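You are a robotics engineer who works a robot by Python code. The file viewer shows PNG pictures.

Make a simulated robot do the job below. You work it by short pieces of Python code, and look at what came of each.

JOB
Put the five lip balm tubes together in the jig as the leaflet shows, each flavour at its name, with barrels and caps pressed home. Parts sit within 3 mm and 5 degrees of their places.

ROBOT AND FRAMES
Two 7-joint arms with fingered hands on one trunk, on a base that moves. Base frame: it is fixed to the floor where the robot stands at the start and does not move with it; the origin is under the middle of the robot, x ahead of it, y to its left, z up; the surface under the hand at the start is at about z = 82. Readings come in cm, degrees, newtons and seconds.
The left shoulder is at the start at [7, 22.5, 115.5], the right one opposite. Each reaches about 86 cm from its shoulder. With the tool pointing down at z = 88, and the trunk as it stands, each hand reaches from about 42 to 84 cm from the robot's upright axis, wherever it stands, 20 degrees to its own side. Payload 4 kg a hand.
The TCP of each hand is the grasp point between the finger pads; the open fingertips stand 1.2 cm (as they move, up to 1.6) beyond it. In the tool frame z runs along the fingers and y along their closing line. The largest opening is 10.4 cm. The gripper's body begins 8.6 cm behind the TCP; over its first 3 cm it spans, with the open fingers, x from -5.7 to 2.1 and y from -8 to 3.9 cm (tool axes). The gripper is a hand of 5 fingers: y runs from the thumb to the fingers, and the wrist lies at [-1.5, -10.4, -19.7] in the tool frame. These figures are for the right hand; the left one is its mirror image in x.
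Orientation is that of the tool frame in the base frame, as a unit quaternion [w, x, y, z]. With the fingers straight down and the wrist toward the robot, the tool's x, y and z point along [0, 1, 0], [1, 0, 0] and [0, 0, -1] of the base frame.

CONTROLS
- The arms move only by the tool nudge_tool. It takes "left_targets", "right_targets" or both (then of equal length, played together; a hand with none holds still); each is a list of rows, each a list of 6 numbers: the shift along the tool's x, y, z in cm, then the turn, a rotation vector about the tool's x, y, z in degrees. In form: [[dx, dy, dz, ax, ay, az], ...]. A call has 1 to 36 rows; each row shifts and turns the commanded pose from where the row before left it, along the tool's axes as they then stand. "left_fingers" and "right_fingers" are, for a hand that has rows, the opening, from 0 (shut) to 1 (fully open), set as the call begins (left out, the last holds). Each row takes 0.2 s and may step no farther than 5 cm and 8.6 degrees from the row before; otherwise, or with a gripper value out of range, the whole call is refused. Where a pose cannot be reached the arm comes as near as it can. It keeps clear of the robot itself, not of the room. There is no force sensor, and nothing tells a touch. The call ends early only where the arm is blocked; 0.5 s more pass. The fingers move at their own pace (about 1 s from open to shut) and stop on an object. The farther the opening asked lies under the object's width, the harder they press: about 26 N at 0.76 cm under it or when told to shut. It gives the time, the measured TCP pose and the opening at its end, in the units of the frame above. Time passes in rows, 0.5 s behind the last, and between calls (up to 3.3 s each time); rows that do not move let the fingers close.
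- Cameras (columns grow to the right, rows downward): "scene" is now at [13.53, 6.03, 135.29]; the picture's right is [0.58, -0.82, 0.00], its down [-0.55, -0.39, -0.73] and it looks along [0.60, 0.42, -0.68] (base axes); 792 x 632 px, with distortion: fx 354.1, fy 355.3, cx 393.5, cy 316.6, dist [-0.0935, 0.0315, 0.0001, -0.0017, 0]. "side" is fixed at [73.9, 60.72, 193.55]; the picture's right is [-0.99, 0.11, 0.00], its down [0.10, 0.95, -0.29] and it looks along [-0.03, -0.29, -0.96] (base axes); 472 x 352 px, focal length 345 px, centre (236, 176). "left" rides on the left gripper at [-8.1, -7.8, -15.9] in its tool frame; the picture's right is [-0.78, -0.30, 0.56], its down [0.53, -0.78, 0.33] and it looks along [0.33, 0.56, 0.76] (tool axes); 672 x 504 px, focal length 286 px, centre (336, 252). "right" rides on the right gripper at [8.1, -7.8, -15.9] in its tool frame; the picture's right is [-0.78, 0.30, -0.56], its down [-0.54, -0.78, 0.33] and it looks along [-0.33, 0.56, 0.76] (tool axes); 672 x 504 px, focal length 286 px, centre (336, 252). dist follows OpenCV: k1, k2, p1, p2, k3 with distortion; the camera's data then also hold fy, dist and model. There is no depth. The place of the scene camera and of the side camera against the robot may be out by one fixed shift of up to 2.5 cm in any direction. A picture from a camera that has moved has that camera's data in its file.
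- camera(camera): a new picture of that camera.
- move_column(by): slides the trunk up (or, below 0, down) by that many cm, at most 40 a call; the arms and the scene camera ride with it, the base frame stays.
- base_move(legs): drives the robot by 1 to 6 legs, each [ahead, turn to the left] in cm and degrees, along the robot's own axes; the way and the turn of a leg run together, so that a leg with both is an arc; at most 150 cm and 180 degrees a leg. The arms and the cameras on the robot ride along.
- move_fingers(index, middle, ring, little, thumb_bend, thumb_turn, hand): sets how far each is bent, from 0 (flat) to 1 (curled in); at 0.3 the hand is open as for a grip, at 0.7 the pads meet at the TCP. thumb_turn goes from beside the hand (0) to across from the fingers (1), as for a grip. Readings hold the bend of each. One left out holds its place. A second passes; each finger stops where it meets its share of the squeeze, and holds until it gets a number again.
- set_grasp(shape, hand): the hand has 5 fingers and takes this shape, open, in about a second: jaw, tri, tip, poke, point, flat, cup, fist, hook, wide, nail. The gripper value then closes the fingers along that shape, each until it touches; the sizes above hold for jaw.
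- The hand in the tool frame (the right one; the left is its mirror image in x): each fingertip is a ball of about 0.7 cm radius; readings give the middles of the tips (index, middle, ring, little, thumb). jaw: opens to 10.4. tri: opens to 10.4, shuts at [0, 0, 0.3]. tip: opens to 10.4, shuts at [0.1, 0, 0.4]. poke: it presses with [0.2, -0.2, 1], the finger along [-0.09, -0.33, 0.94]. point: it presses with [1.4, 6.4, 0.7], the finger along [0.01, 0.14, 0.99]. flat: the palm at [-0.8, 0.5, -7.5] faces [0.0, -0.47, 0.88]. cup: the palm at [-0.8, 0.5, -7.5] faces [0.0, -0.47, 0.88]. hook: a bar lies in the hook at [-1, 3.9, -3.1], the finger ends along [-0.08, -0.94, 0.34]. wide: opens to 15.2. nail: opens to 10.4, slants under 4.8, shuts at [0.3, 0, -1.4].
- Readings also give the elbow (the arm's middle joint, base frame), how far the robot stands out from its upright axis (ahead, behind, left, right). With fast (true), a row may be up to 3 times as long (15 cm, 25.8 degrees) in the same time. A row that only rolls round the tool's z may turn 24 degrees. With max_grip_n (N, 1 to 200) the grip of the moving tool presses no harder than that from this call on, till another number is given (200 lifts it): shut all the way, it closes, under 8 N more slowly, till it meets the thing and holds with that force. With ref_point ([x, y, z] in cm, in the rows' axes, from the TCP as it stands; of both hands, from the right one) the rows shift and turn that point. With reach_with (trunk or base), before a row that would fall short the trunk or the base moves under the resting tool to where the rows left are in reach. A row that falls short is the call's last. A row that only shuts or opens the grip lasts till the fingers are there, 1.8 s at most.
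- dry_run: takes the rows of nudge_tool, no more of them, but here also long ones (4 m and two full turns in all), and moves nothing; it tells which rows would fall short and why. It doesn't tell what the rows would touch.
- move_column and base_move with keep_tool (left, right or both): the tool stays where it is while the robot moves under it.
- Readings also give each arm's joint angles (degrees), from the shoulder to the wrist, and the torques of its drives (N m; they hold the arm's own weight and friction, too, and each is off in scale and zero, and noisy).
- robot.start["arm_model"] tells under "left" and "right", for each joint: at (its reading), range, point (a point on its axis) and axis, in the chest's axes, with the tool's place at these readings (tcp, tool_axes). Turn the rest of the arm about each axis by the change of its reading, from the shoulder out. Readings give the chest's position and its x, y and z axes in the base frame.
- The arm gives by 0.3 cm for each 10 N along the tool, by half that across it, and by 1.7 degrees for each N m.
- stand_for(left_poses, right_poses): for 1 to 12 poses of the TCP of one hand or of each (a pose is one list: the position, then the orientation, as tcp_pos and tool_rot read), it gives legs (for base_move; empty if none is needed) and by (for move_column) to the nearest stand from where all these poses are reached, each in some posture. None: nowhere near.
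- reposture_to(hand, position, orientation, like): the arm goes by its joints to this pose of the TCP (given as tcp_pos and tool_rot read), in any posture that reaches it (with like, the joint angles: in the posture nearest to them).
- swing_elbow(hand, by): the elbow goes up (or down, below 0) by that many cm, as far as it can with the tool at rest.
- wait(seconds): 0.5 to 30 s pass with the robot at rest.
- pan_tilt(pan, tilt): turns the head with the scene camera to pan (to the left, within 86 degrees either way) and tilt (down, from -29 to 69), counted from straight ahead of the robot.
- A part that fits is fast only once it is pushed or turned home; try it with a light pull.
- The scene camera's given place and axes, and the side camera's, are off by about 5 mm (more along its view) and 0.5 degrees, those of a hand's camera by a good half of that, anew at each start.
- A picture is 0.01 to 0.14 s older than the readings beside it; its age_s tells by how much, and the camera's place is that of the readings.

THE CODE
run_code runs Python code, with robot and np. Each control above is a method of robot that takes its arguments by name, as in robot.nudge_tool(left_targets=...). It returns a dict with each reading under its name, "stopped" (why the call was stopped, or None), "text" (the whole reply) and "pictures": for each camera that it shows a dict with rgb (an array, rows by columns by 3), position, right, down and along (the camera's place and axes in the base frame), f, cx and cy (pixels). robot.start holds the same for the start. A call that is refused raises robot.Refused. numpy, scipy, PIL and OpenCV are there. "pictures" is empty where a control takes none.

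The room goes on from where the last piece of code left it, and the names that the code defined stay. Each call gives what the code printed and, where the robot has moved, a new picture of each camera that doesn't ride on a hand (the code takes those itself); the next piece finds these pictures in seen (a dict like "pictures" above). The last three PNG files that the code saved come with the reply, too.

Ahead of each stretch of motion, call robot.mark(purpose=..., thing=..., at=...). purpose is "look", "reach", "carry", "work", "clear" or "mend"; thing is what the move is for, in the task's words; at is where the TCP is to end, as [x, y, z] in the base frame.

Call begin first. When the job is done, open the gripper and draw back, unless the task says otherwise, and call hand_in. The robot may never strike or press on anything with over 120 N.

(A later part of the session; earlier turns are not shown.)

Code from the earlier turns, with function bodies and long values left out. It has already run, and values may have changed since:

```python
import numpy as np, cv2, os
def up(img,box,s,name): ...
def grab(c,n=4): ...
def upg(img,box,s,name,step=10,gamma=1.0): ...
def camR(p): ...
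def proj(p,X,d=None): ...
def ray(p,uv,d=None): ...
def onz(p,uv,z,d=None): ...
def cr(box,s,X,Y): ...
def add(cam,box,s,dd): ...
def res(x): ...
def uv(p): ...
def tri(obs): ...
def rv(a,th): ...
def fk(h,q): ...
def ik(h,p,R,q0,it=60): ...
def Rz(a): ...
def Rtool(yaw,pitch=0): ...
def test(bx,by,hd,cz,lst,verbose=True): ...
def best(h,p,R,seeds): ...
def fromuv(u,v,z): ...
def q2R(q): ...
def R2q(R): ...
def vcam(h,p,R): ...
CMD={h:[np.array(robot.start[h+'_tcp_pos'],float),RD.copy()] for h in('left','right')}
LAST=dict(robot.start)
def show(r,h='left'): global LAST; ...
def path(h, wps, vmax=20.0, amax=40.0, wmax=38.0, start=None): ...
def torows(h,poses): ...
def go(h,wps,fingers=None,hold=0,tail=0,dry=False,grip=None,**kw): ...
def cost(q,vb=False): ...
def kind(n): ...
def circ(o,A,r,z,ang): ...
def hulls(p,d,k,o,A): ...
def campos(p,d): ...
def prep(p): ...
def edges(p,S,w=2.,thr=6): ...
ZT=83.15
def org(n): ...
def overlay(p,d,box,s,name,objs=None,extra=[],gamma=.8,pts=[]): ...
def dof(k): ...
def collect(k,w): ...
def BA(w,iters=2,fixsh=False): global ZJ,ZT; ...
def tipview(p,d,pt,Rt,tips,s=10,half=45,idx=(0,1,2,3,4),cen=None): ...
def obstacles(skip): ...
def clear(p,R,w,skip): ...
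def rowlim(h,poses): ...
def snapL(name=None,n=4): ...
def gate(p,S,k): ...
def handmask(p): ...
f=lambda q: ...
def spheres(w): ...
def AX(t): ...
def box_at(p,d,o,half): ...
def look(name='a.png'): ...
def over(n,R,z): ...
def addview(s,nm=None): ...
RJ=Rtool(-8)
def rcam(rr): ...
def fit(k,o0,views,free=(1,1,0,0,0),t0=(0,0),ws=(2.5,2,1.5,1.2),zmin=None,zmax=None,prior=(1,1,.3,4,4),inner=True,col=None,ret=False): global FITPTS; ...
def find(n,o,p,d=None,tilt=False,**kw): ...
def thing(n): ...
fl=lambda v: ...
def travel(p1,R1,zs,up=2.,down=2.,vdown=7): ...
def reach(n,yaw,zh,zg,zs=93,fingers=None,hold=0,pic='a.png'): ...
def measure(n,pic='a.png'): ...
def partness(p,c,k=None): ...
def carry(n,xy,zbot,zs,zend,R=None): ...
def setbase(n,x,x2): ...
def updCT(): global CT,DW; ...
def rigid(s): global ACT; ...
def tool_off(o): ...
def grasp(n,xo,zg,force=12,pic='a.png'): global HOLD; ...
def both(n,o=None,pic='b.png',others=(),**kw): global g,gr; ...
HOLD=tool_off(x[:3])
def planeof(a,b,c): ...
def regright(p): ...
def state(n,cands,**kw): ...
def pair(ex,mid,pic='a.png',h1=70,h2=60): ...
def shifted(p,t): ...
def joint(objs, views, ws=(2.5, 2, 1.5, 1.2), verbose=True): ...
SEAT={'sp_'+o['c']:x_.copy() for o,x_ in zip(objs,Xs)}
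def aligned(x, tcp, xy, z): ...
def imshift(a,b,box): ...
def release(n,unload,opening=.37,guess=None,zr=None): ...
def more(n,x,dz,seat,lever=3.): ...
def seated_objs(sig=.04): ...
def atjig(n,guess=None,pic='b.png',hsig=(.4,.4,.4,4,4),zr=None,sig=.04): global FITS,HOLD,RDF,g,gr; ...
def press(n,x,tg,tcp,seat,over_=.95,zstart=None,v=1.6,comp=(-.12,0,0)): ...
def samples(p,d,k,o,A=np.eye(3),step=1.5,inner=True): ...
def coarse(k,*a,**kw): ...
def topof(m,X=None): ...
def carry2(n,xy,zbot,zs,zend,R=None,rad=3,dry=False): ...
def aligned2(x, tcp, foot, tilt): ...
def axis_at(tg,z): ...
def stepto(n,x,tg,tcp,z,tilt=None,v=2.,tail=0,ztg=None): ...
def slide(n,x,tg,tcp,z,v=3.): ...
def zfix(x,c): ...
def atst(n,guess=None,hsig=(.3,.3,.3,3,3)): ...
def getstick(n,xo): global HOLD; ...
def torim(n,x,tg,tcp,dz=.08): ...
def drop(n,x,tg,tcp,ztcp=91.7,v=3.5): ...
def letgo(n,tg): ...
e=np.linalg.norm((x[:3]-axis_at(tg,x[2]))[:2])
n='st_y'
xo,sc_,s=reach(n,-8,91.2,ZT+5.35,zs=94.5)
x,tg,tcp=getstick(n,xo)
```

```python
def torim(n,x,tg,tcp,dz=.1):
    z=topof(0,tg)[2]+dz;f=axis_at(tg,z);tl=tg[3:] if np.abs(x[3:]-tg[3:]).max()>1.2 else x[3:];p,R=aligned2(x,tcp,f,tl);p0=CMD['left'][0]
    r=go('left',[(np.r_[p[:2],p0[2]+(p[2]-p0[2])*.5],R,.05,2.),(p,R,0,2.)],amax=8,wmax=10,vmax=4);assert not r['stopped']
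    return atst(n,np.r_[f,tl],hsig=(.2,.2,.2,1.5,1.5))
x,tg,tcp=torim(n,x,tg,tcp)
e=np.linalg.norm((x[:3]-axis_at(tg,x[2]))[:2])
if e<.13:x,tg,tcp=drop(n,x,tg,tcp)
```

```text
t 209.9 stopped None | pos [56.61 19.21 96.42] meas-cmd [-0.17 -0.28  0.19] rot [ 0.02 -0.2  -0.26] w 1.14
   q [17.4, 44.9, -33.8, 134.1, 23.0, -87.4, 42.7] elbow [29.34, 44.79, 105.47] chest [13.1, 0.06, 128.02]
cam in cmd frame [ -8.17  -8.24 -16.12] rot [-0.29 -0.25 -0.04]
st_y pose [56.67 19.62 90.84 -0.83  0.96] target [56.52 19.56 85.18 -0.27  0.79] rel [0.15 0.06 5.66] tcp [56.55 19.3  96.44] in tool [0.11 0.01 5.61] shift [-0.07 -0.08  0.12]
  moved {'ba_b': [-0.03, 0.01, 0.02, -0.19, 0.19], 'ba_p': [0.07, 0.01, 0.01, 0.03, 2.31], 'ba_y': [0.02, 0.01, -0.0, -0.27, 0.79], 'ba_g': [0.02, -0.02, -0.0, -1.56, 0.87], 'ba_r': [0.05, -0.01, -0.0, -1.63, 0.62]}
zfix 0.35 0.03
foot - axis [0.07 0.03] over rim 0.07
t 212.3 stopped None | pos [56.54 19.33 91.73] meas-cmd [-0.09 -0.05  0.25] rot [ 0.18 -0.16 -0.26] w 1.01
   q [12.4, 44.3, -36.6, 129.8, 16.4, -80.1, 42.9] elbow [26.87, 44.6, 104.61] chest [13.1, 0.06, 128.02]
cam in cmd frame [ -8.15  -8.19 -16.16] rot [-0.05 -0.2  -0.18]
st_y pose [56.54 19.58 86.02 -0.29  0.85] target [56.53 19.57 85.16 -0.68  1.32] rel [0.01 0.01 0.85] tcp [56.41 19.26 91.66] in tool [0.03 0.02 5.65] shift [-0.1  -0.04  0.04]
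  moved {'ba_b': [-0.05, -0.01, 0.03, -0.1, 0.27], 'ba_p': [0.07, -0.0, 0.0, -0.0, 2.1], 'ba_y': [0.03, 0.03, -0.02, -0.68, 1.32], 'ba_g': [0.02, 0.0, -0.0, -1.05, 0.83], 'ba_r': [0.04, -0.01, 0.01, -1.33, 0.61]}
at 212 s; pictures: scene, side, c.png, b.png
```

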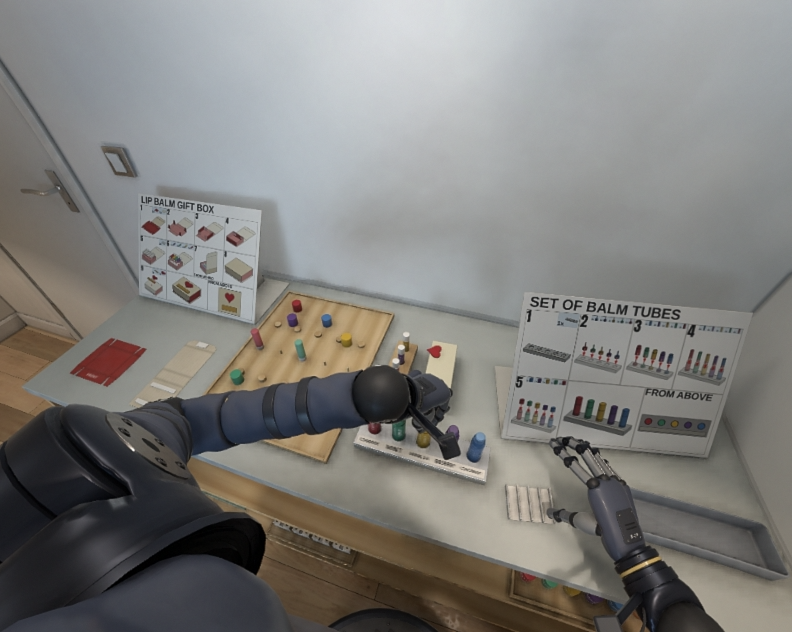

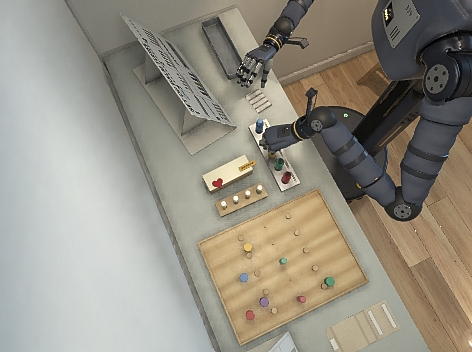

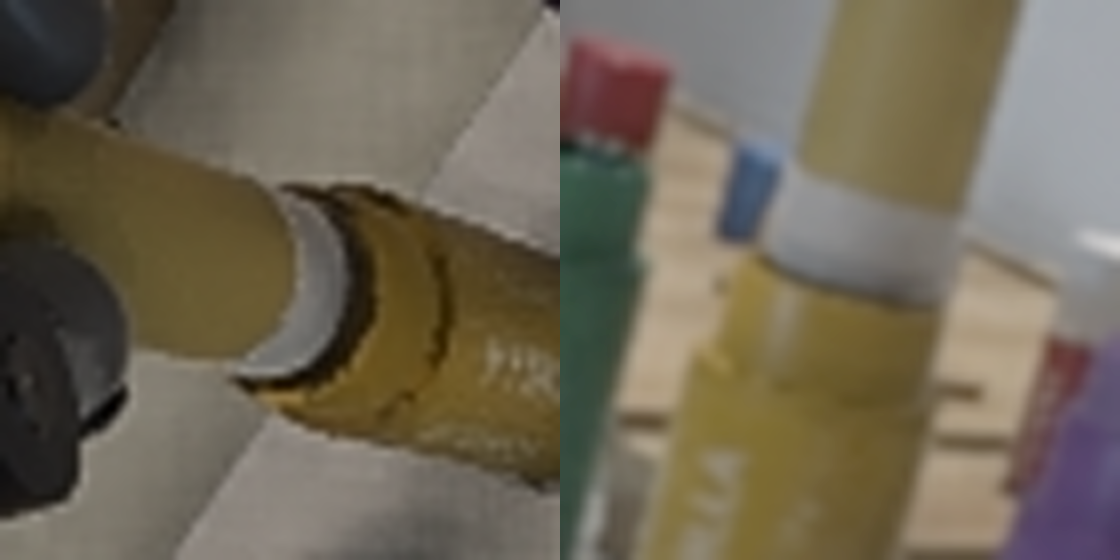

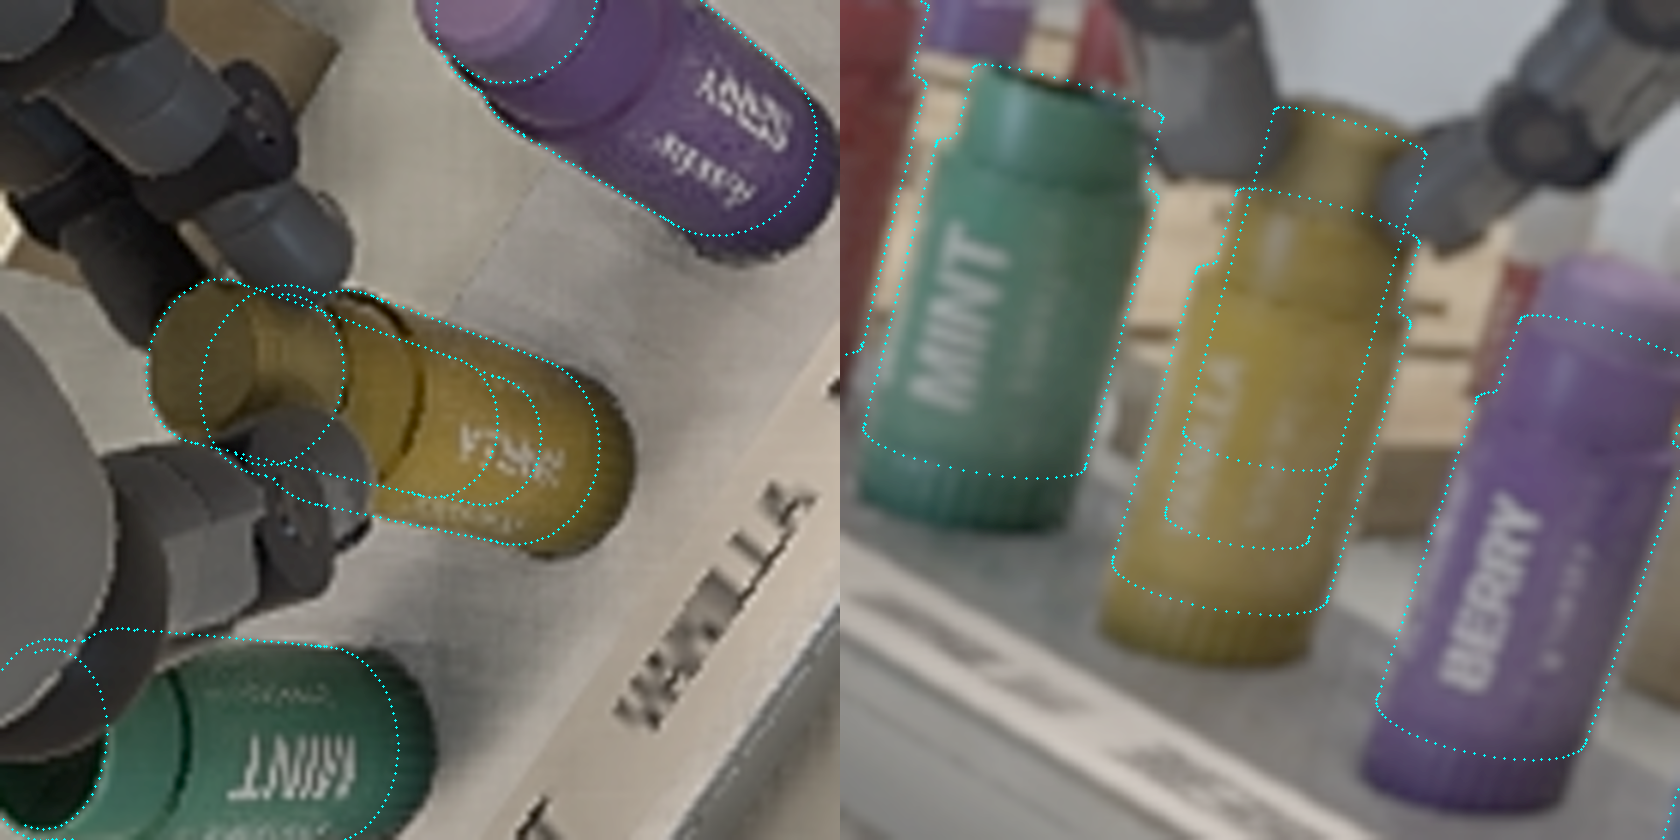

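```python
x,tg,tcp=letgo(n,tg)
assert x[2]-tg[2]<.75,x
n='st_g'
xo,sc_,s=reach(n,-8,91.2,ZT+5.35,zs=94.5)
```

```text
t 213.9 stopped None | pos [56.55 19.31 91.74] meas-cmd [-0.08 -0.07  0.26] rot [ 0.18 -0.16 -0.26] w 3.66
   q [12.4, 44.3, -36.6, 129.8, 16.4, -80.2, 42.9] elbow [26.87, 44.6, 104.61] chest [13.1, 0.06, 128.02]
cam in cmd frame [ -8.17  -8.18 -16.17] rot [-0.04 -0.22 -0.18]
st_y pose [56.53 19.58 85.49 -0.64  1.22] target [56.53 19.57 85.17 -0.46  0.95] rel [0.01 0.01 0.32] tcp [56.42 19.24 91.64] in tool [ 0.02 -0.01  6.16] shift [-0.09 -0.05  0.02]
  moved {'ba_b': [-0.04, -0.01, 0.02, -0.11, 0.11], 'ba_p': [0.07, -0.0, -0.0, -0.07, 2.24], 'ba_y': [0.03, 0.02, -0.01, -0.46, 0.95], 'ba_g': [0.02, 0.0, -0.0, -1.41, 0.97], 'ba_r': [0.04, -0.02, 0.0, -1.06, 0.45]}
t 217.2 stopped None | pos [58.12 55.11 91.62] meas-cmd [-0.15 -0.06  0.42] rot [ 0.06 -0.25  0.13] w 3.66
   q [-47.9, 122.8, -20.0, 90.1, 69.6, 19.4, 45.9] elbow [34.23, 50.97, 138.3] chest [12.98, 0.04, 127.99]
cam in cmd frame [ -8.22  -8.18 -16.19] rot [-0.1  -0.24  0.15]
st_g found [58.3  55.18 83.09] shift [ 0.06 -0.03] [(147, 0.12)] 0.66 tool [0.13 0.13 8.26]
at 217 s; pictures: scene, side, b.png, a.png
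```

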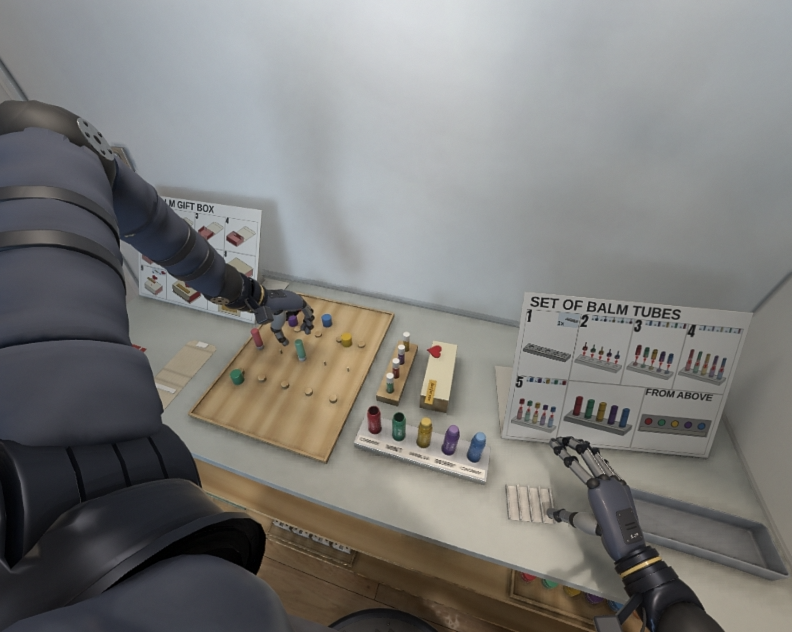

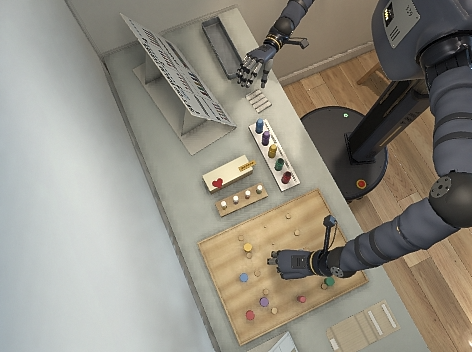

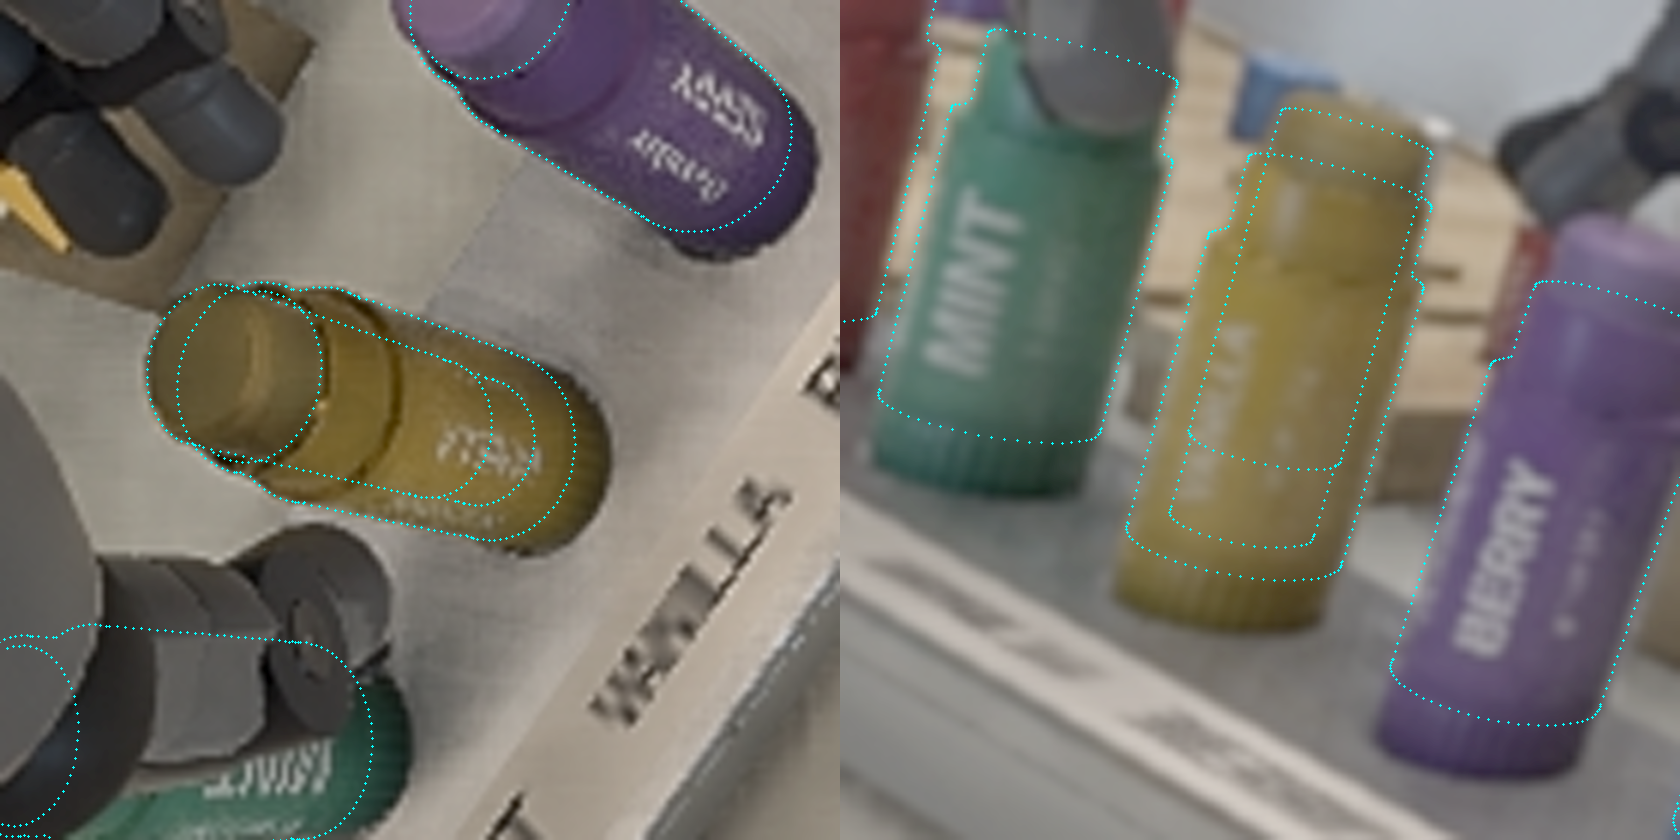

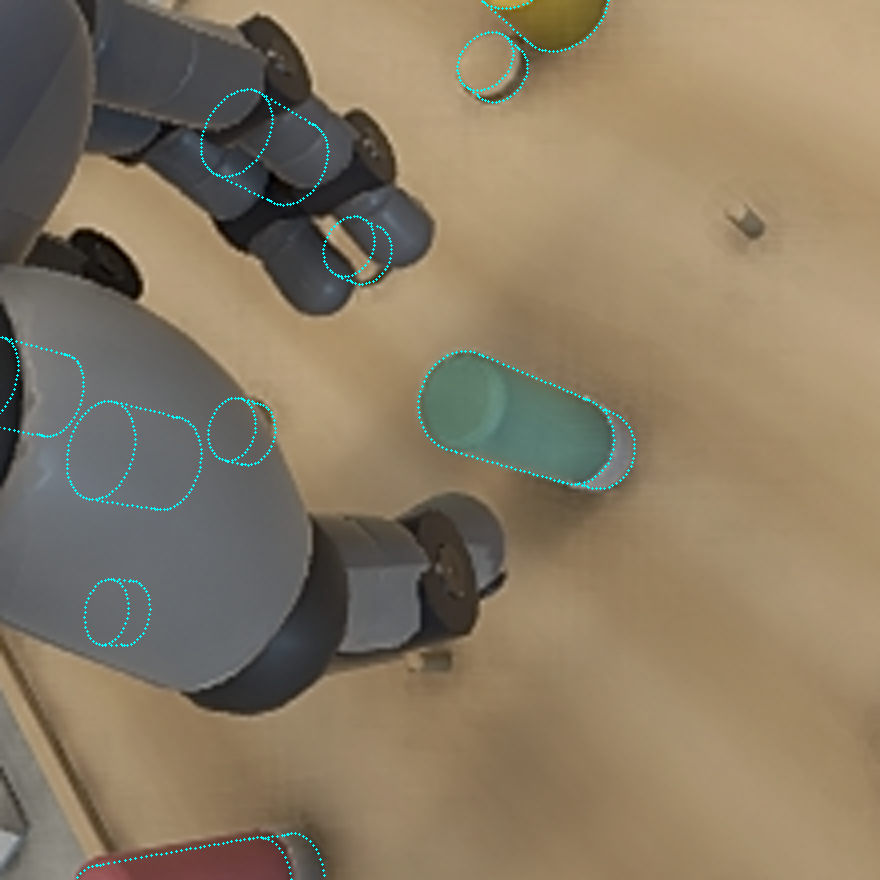

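```python
p0=CMD['left'][0];t=topof('ba_g')
w=[(np.r_[p0[:2],88.4],None,0,6),(np.r_[p0[:2],97.9],None,3,15),(np.r_[t[:2],97.9],RJ,1.1),(np.r_[t[:2],91.5],RJ,0,5)]
r=robot.dry_run(left_targets=torows('left',path('left',w)));print(r['text'],{k:v for k,v in r.items() if k not in('text','pictures')})
print(LAST['left_joint angles'],LAST['left_elbow'])
```

```text
every row is in reach
left fingertips at the last pose, as now bent (base frame): [[57.3, 23.1, 91.3], [57.6, 24.8, 91.3], [54.5, 26.9, 97.2], [54.5, 28.0, 97.9], [52.0, 24.7, 91.4]] {'stopped': None, 'every row is in reach': '', 'left fingertips at the last pose, as now bent (base frame)': [[57.3, 23.1, 91.3], [57.6, 24.8, 91.3], [54.5, 26.9, 97.2], [54.5, 28.0, 97.9], [52.0, 24.7, 91.4]]}
[-47.9, 122.8, -20.0, 90.1, 69.6, 19.4, 45.9] [34.23, 50.97, 138.3]
at 217 s; pictures: scene, side
```

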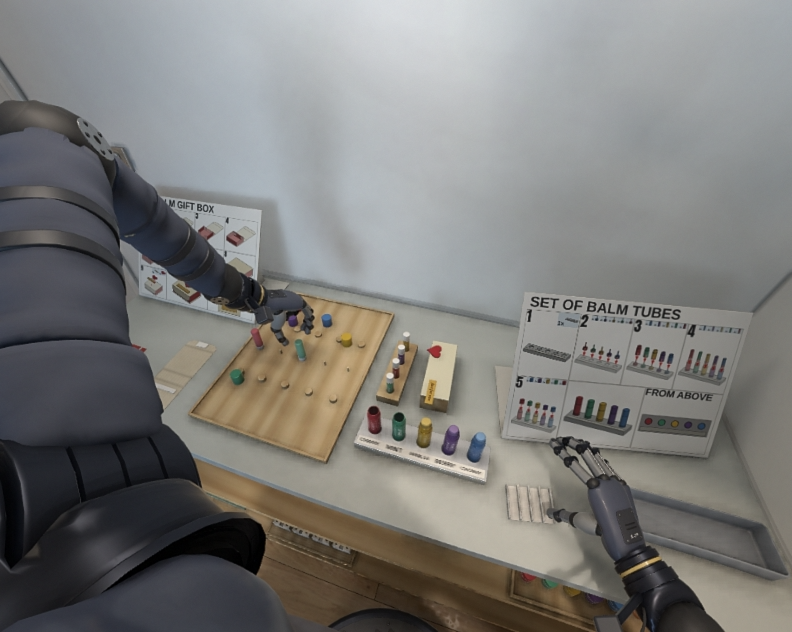

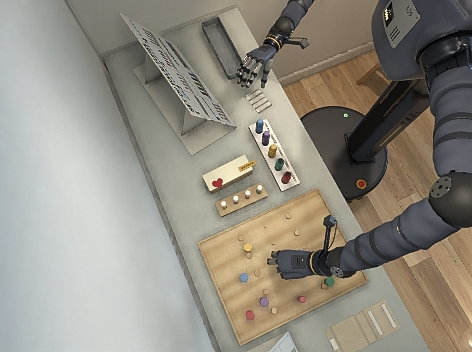

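```python
def getstick(n,xo,bias=(.15,.1)):
    global HOLD
    xt,sc_,w=grasp(n,xo,ZT+5.2,force=6)
    assert .7<w<1.8 and np.abs(xt[3:]).max()<4,(w,xt)
    HOLD=tool_off(xt[:3])*[1,1,0]+[0,0,5.5];print('foot in tool',HOLD)
    carry2(n,topof('ba_'+n[-1])[:2]+bias,91.2,97.9,86.3)
    return atst(n)
x,tg,tcp=getstick(n,xo)
```

```text
t 218.6 stopped None | pos [58.35 55.11 88.45] meas-cmd [-0.12 -0.12  0.16] rot [-0.01 -0.16  0.13] w 3.66
   q [-56.0, 119.4, -12.1, 86.4, 69.7, 18.1, 43.5] elbow [34.37, 51.23, 135.31] chest [13.07, -0.07, 128.01]
t 219.9 stopped None | pos [58.37 55.13 88.49] meas-cmd [-0.1 -0.1  0.2] rot [ 0.06 -0.25  0.13] w 0.96
   q [-55.8, 119.4, -12.2, 86.4, 69.7, 18.1, 43.5] elbow [34.39, 51.61, 135.48] chest [13.08, -0.03, 128.01]
cam in cmd frame [ -8.3   -7.99 -16.11] rot [ 0.06 -0.29  0.18]
st_g held [0.05 0.01 5.32] tilt [0.36 1.32] [(146, 0.12)] 0.53 tips [[-0.84, 1.27, 0.34], [0.95, 1.34, 0.34], [0.02, -1.37, 0.26]]
foot in tool [ 0.06 -0.07  5.5 ]
t 223.3 stopped None | pos [55.02 24.58 96.81] meas-cmd [-0.18  0.13  0.11] rot [-0.25 -0.06 -0.19] w 1.04
   q [9.1, 59.4, -25.5, 136.1, 33.1, -74.9, 44.8] elbow [24.58, 50.61, 111.43] chest [13.05, -0.04, 128.06]
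cam in cmd frame [ -7.97  -8.29 -16.01] rot [-0.25  0.03 -0.07]
st_g pose [54.76 24.3  91.24 -1.18  2.09] target [54.87 24.35 85.22 -1.04  1.04] rel [-0.11 -0.05  6.03] tcp [54.85 24.38 96.59] in tool [-0.06 -0.08  5.35] shift [-0.13 -0.09 -0.12]
  moved {'ba_b': [-0.05, -0.0, 0.02, 0.03, 0.31], 'ba_p': [0.08, 0.02, 0.01, 0.3, 1.81], 'ba_y': [0.03, -0.0, -0.02, -0.12, 0.61], 'ba_g': [0.01, 0.02, -0.01, -1.04, 1.04], 'ba_r': [0.02, -0.01, 0.0, -1.14, 0.74]}
zfix 0.2 0.09
cam in cmd frame [ -7.97  -8.29 -16.01] rot [-0.25  0.03 -0.07]
st_g pose [54.74 24.28 91.26 -1.42  2.39] target [54.87 24.35 85.22 -0.98  1.01] rel [-0.13 -0.07  6.04] tcp [54.85 24.37 96.58] in tool [-0.08 -0.09  5.33] shift [-0.13 -0.1  -0.12]
  moved {'ba_b': [-0.05, -0.01, 0.02, 0.03, 0.31], 'ba_p': [0.08, 0.02, 0.01, 0.31, 1.82], 'ba_y': [0.02, -0.0, -0.02, -0.09, 0.62], 'ba_g': [0.01, 0.02, -0.01, -0.98, 1.01], 'ba_r': [0.02, -0.01, 0.0, -1.09, 0.72]}
foot - axis [-0.24 -0.17] over rim 0.45
at 223 s; pictures: scene, side, a.png, b.png, c.png
```

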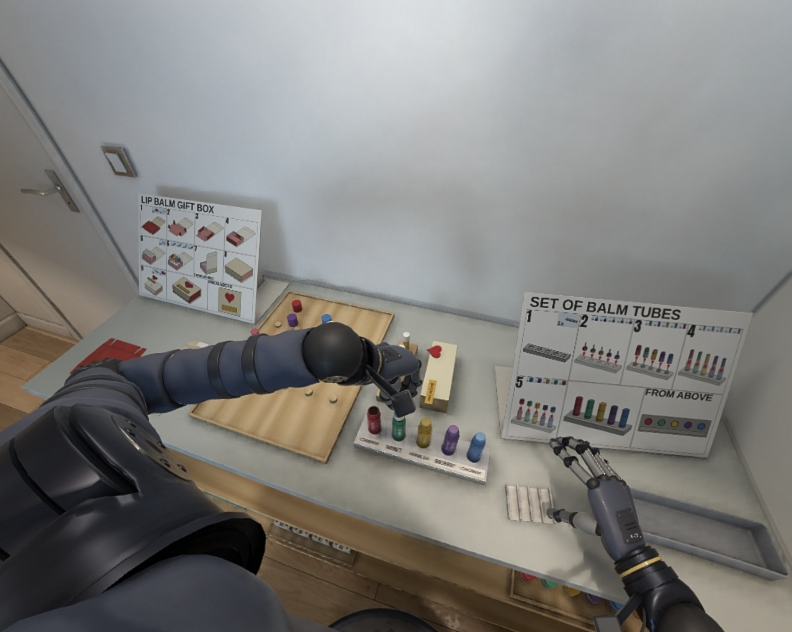

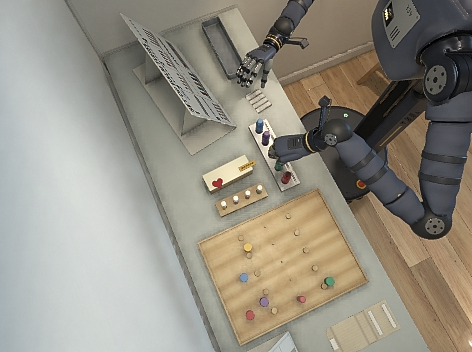

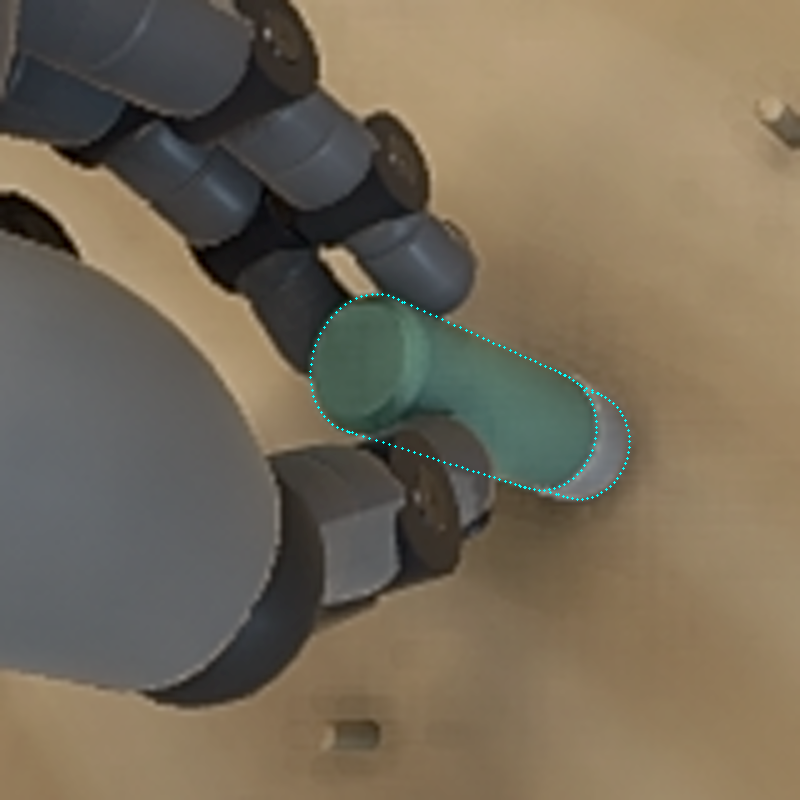

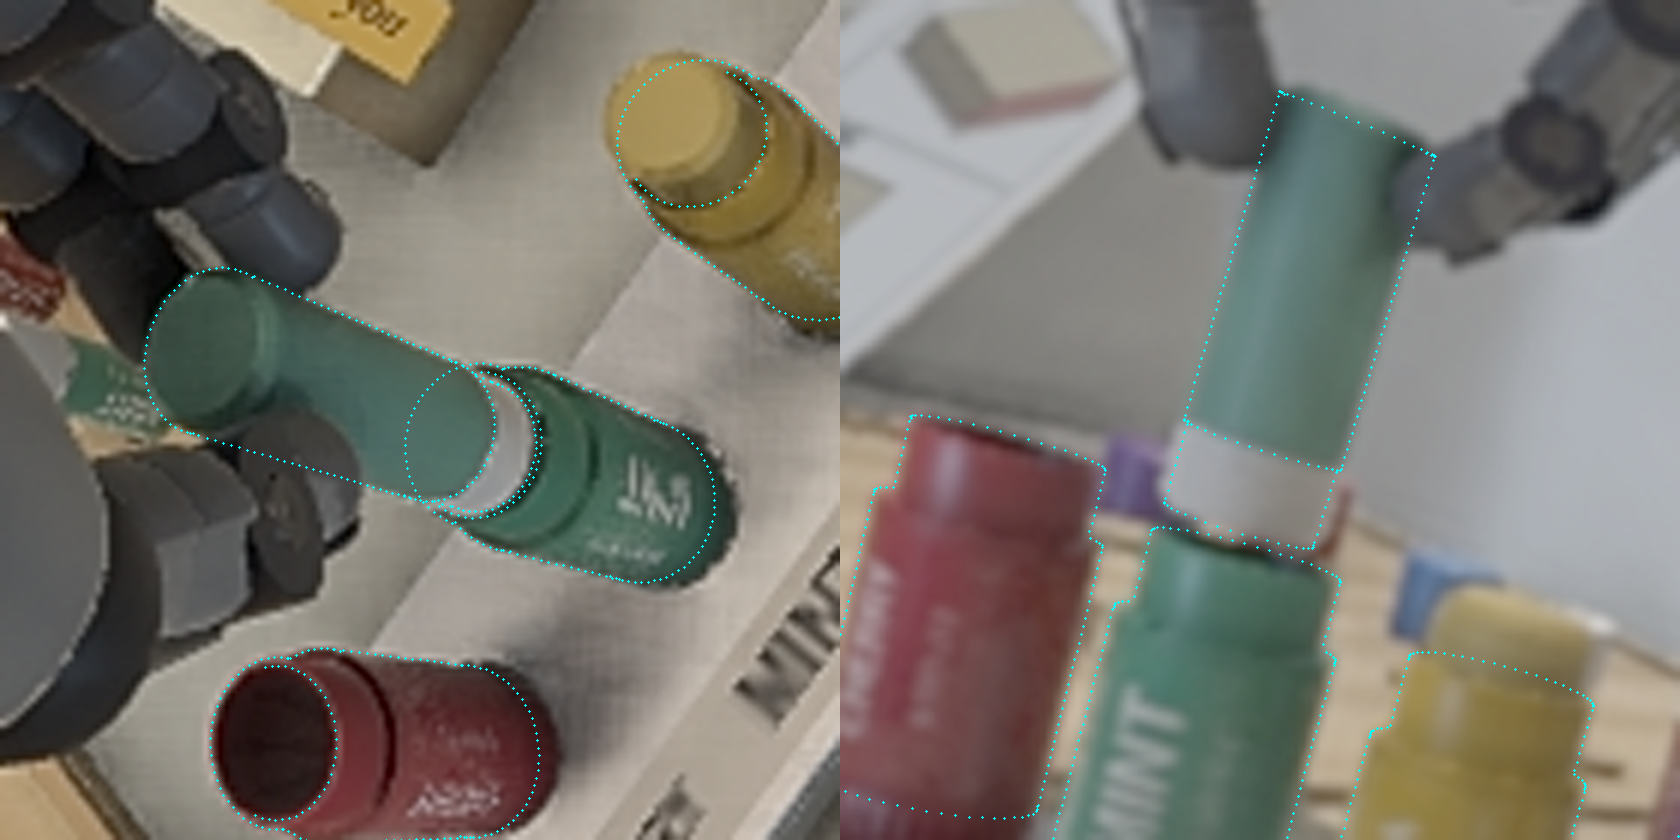

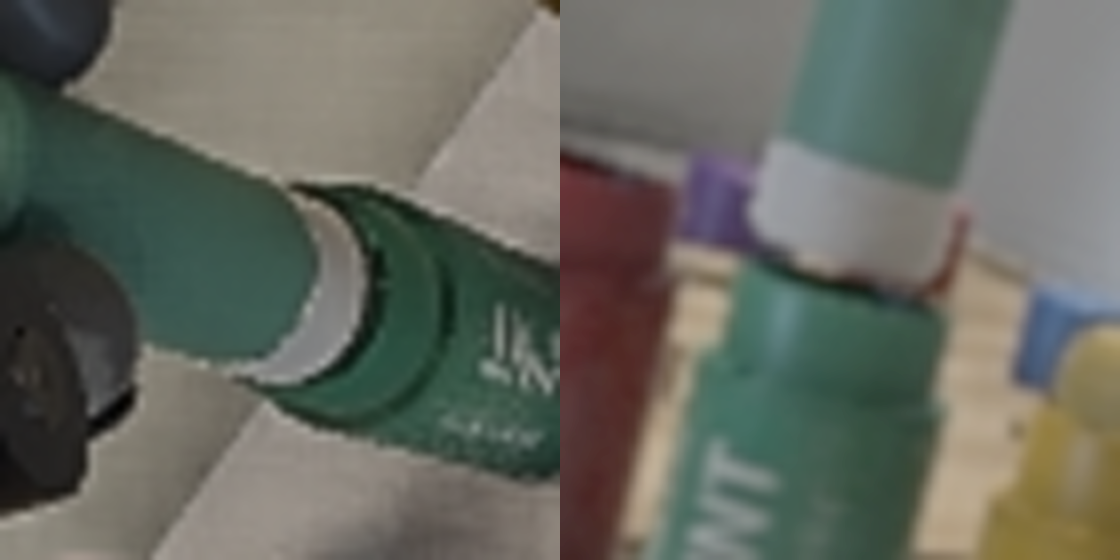

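```python
x,tg,tcp=torim(n,x,tg,tcp)
e=np.linalg.norm((x[:3]-axis_at(tg,x[2]))[:2])
if e<.13:x,tg,tcp=drop(n,x,tg,tcp)
```

```text
t 224.4 stopped None | pos [55.04 24.37 96.5 ] meas-cmd [-0.26 -0.21  0.15] rot [-0.13 -0.02 -0.04] w 0.96
   q [8.1, 59.3, -25.7, 136.3, 30.6, -73.8, 45.1] elbow [24.31, 50.64, 111.09] chest [13.07, -0.06, 128.06]
cam in cmd frame [ -8.28  -8.18 -16.11] rot [-0.19 -0.1  -0.04]
st_g pose [55.27 24.43 91.02 -0.5  -1.09] target [54.88 24.35 85.22 -0.8   0.83] rel [0.39 0.09 5.8 ] tcp [55.06 24.4  96.35] in tool [0.02 0.07 5.33] shift [-0.08 -0.02 -0.09]
  moved {'ba_b': [-0.05, -0.01, 0.02, -0.15, 0.31], 'ba_p': [0.08, 0.02, 0.0, 0.38, 1.84], 'ba_y': [0.01, -0.0, -0.01, -0.06, 0.8], 'ba_g': [0.02, 0.02, -0.01, -0.8, 0.83], 'ba_r': [0.03, -0.02, -0.0, -1.14, 0.64]}
zfix 0.21 0.06
foot - axis [0.31 0.01] over rim 0.21
at 224 s; pictures: scene, side, b.png, c.png
```

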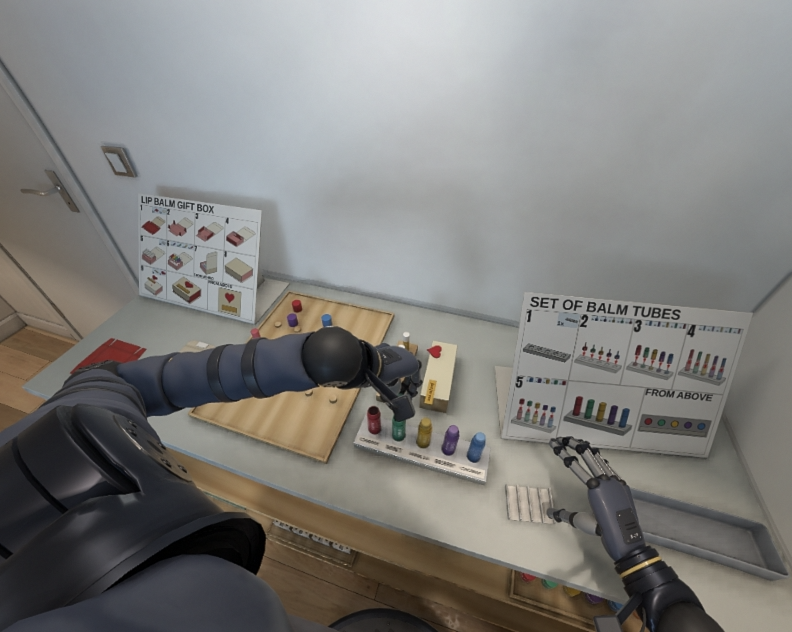

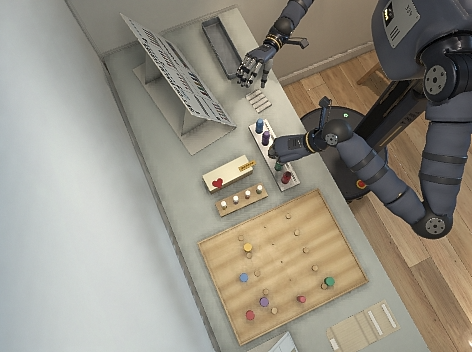

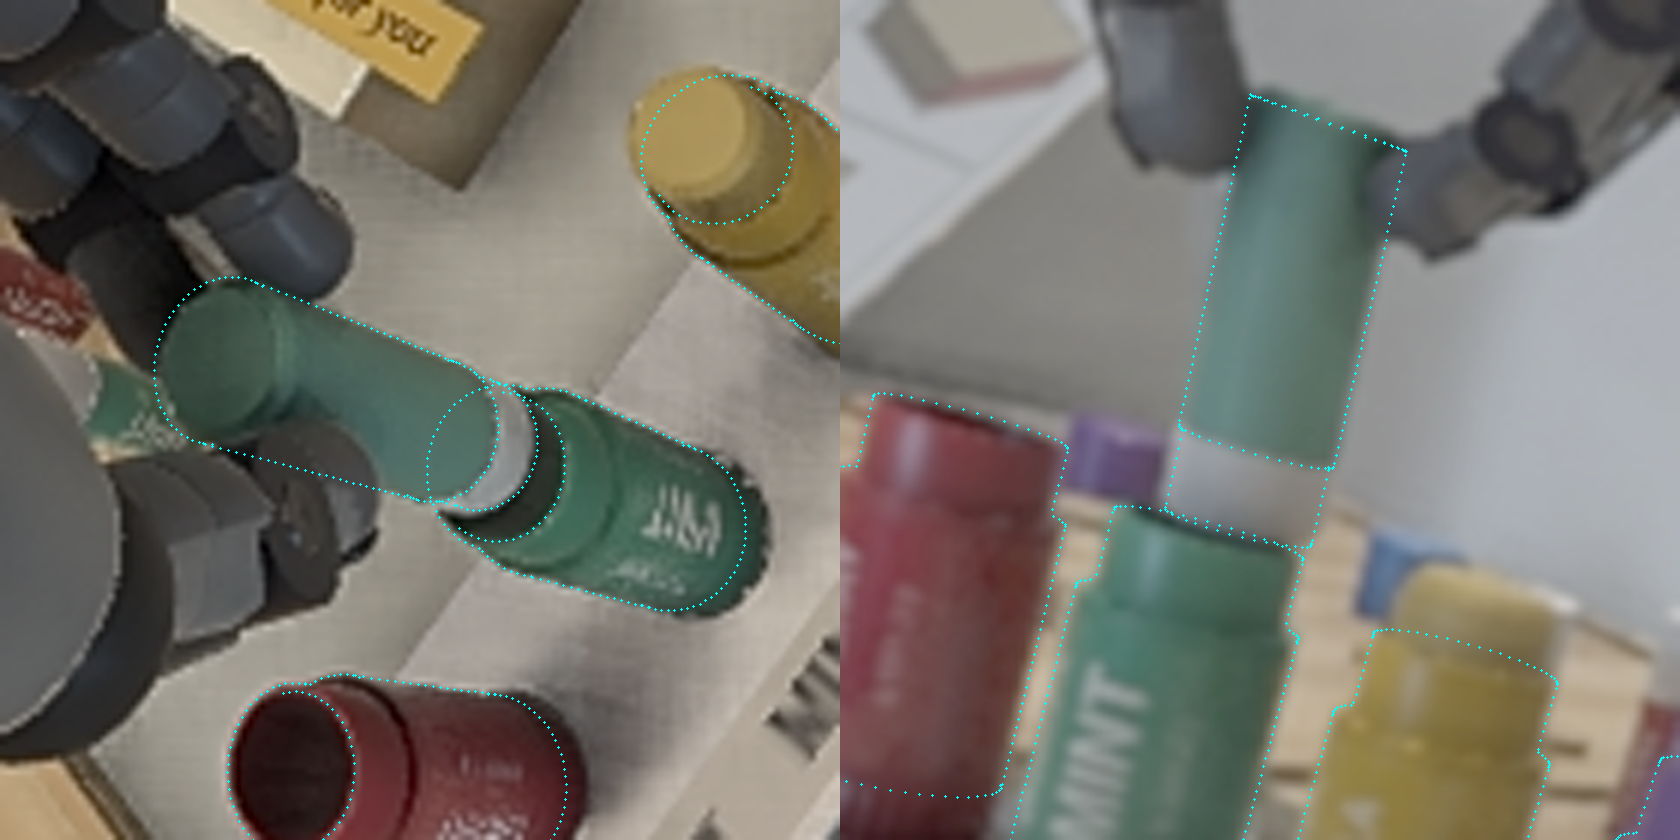

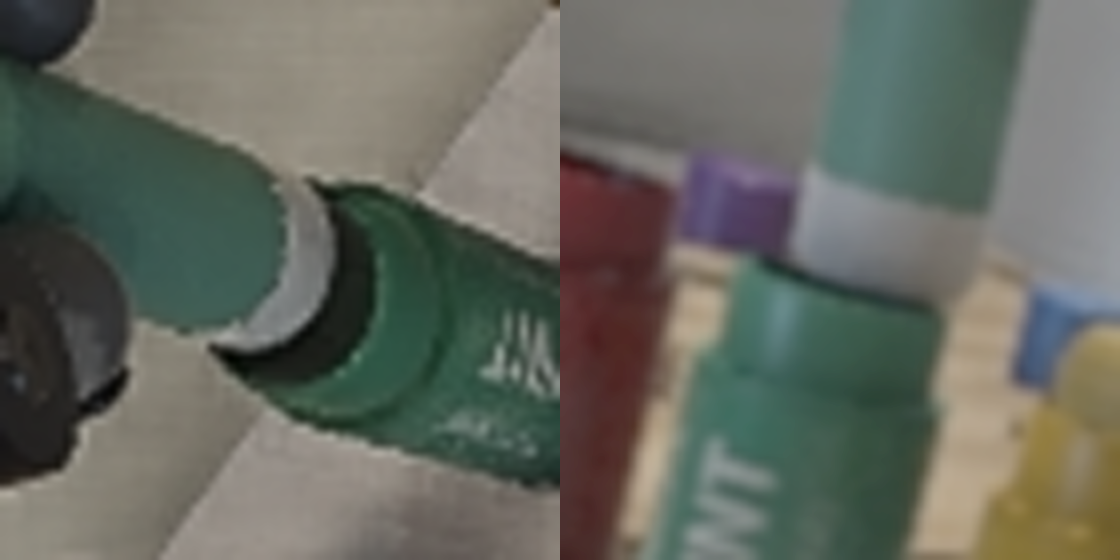

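```python
x,tg,tcp=atst(n,x)
```

```text
cam in cmd frame [ -8.28  -8.18 -16.11] rot [-0.19 -0.1  -0.04]
st_g pose [55.3  24.46 91.02  0.02 -1.7 ] target [54.87 24.34 85.22 -0.88  0.89] rel [0.43 0.11 5.8 ] tcp [55.06 24.4  96.36] in tool [0.05 0.1  5.35] shift [-0.08 -0.01 -0.07]
  moved {'ba_b': [-0.05, -0.0, 0.03, -0.15, 0.3], 'ba_p': [0.09, 0.02, 0.0, 0.36, 1.83], 'ba_y': [0.01, -0.0, -0.01, -0.09, 0.93], 'ba_g': [0.02, 0.02, -0.01, -0.88, 0.89], 'ba_r': [0.03, -0.02, 0.0, -1.23, 0.68]}
zfix 0.21 0.06
foot - axis [0.34 0.02] over rim 0.21
at 224 s; pictures: b.png, c.png
```

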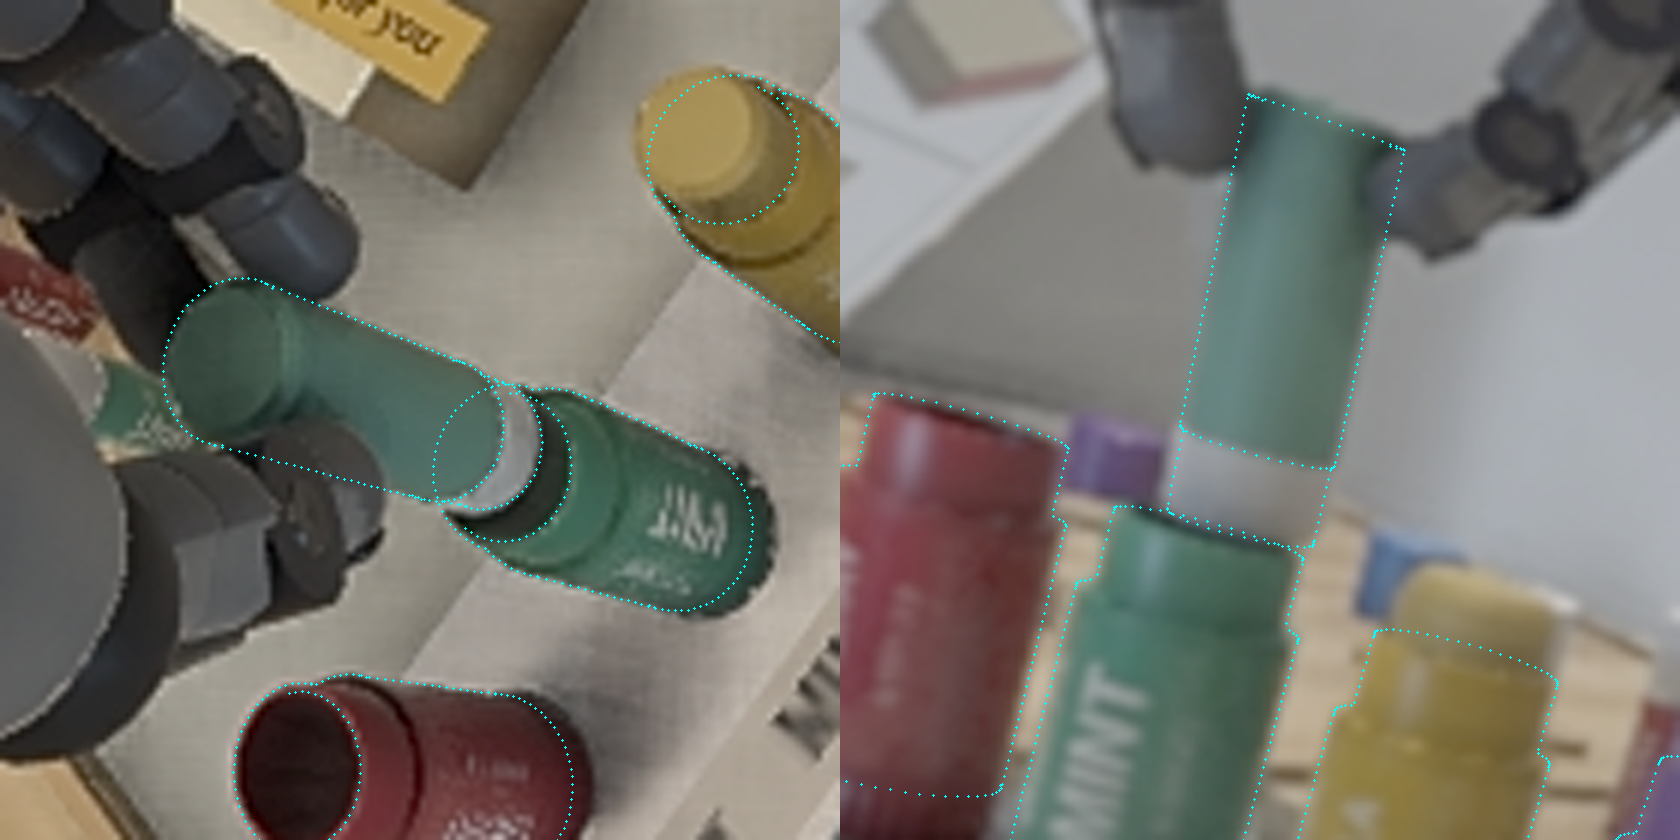

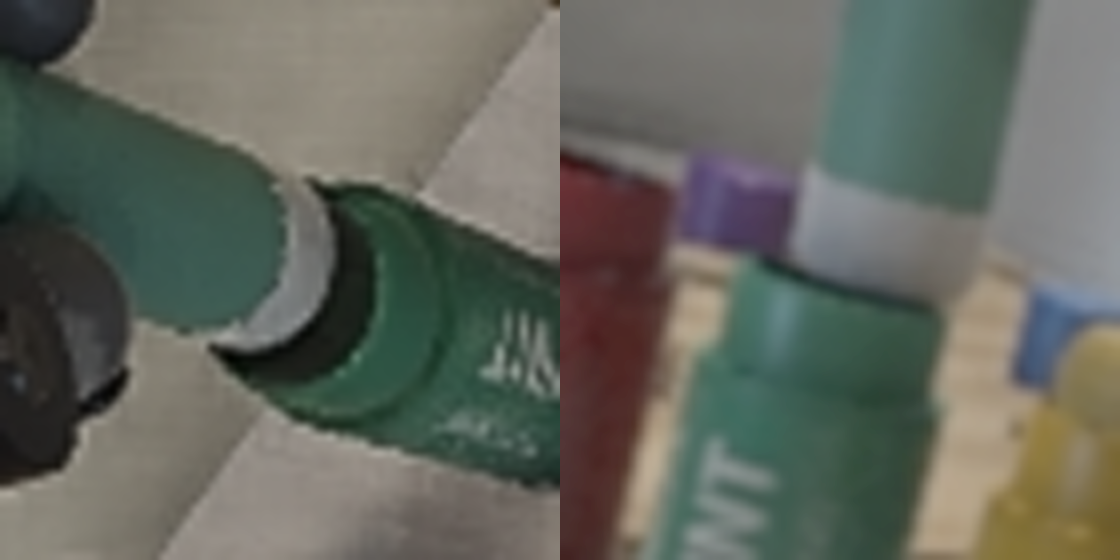

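```python
f=axis_at(tg,x[2]-.1);d=(f-x[:3])*[.95,1,1]
r=go('left',[(CMD['left'][0]+d,None,0,2.)],amax=8,vmax=4)
x,tg,tcp=atst(n,np.r_[f,x[3:]],hsig=(.2,.2,.2,1.5,1.5))
e=np.linalg.norm((x[:3]-axis_at(tg,x[2]))[:2])
if e<.13:x,tg,tcp=drop(n,x,tg,tcp,ztcp=91.65)
```

```text
t 225.2 stopped None | pos [54.92 24.47 96.41] meas-cmd [-0.06 -0.08  0.16] rot [-0.23 -0.26 -0.13] w 0.95
   q [7.5, 59.7, -25.5, 136.6, 30.4, -73.5, 45.4] elbow [23.97, 50.63, 111.01] chest [13.06, -0.06, 128.06]
cam in cmd frame [ -8.06  -8.16 -16.17] rot [-0.2  -0.11 -0.05]
st_g pose [55.07 24.51 90.99  0.12 -1.81] target [54.88 24.35 85.22 -0.62  0.79] rel [0.19 0.16 5.77] tcp [54.82 24.45 96.32] in tool [0.06 0.11 5.34] shift [-0.03 -0.07 -0.05]
  moved {'ba_b': [-0.04, -0.01, 0.03, -0.12, 0.07], 'ba_p': [0.09, 0.02, 0.0, 0.5, 1.81], 'ba_y': [0.01, -0.0, -0.01, 0.08, 0.9], 'ba_g': [0.02, 0.02, -0.01, -0.62, 0.79], 'ba_r': [0.04, -0.02, 0.0, -1.12, 0.58]}
zfix 0.21 0.09
cam in cmd frame [ -8.06  -8.16 -16.17] rot [-0.2  -0.11 -0.05]
st_g pose [55.08 24.51 91.    0.17 -1.95] target [54.88 24.35 85.22 -0.63  0.78] rel [0.19 0.16 5.79] tcp [54.82 24.44 96.33] in tool [0.06 0.11 5.33] shift [-0.03 -0.07 -0.04]
  moved {'ba_b': [-0.05, -0.01, 0.02, -0.1, 0.08], 'ba_p': [0.09, 0.02, 0.0, 0.5, 1.82], 'ba_y': [0.01, -0.0, -0.01, 0.07, 0.87], 'ba_g': [0.02, 0.02, -0.01, -0.63, 0.78], 'ba_r': [0.03, -0.02, 0.0, -1.13, 0.63]}
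foot - axis [0.11 0.1 ] over rim 0.2
at 225 s; pictures: scene, side, b.png, c.png
```

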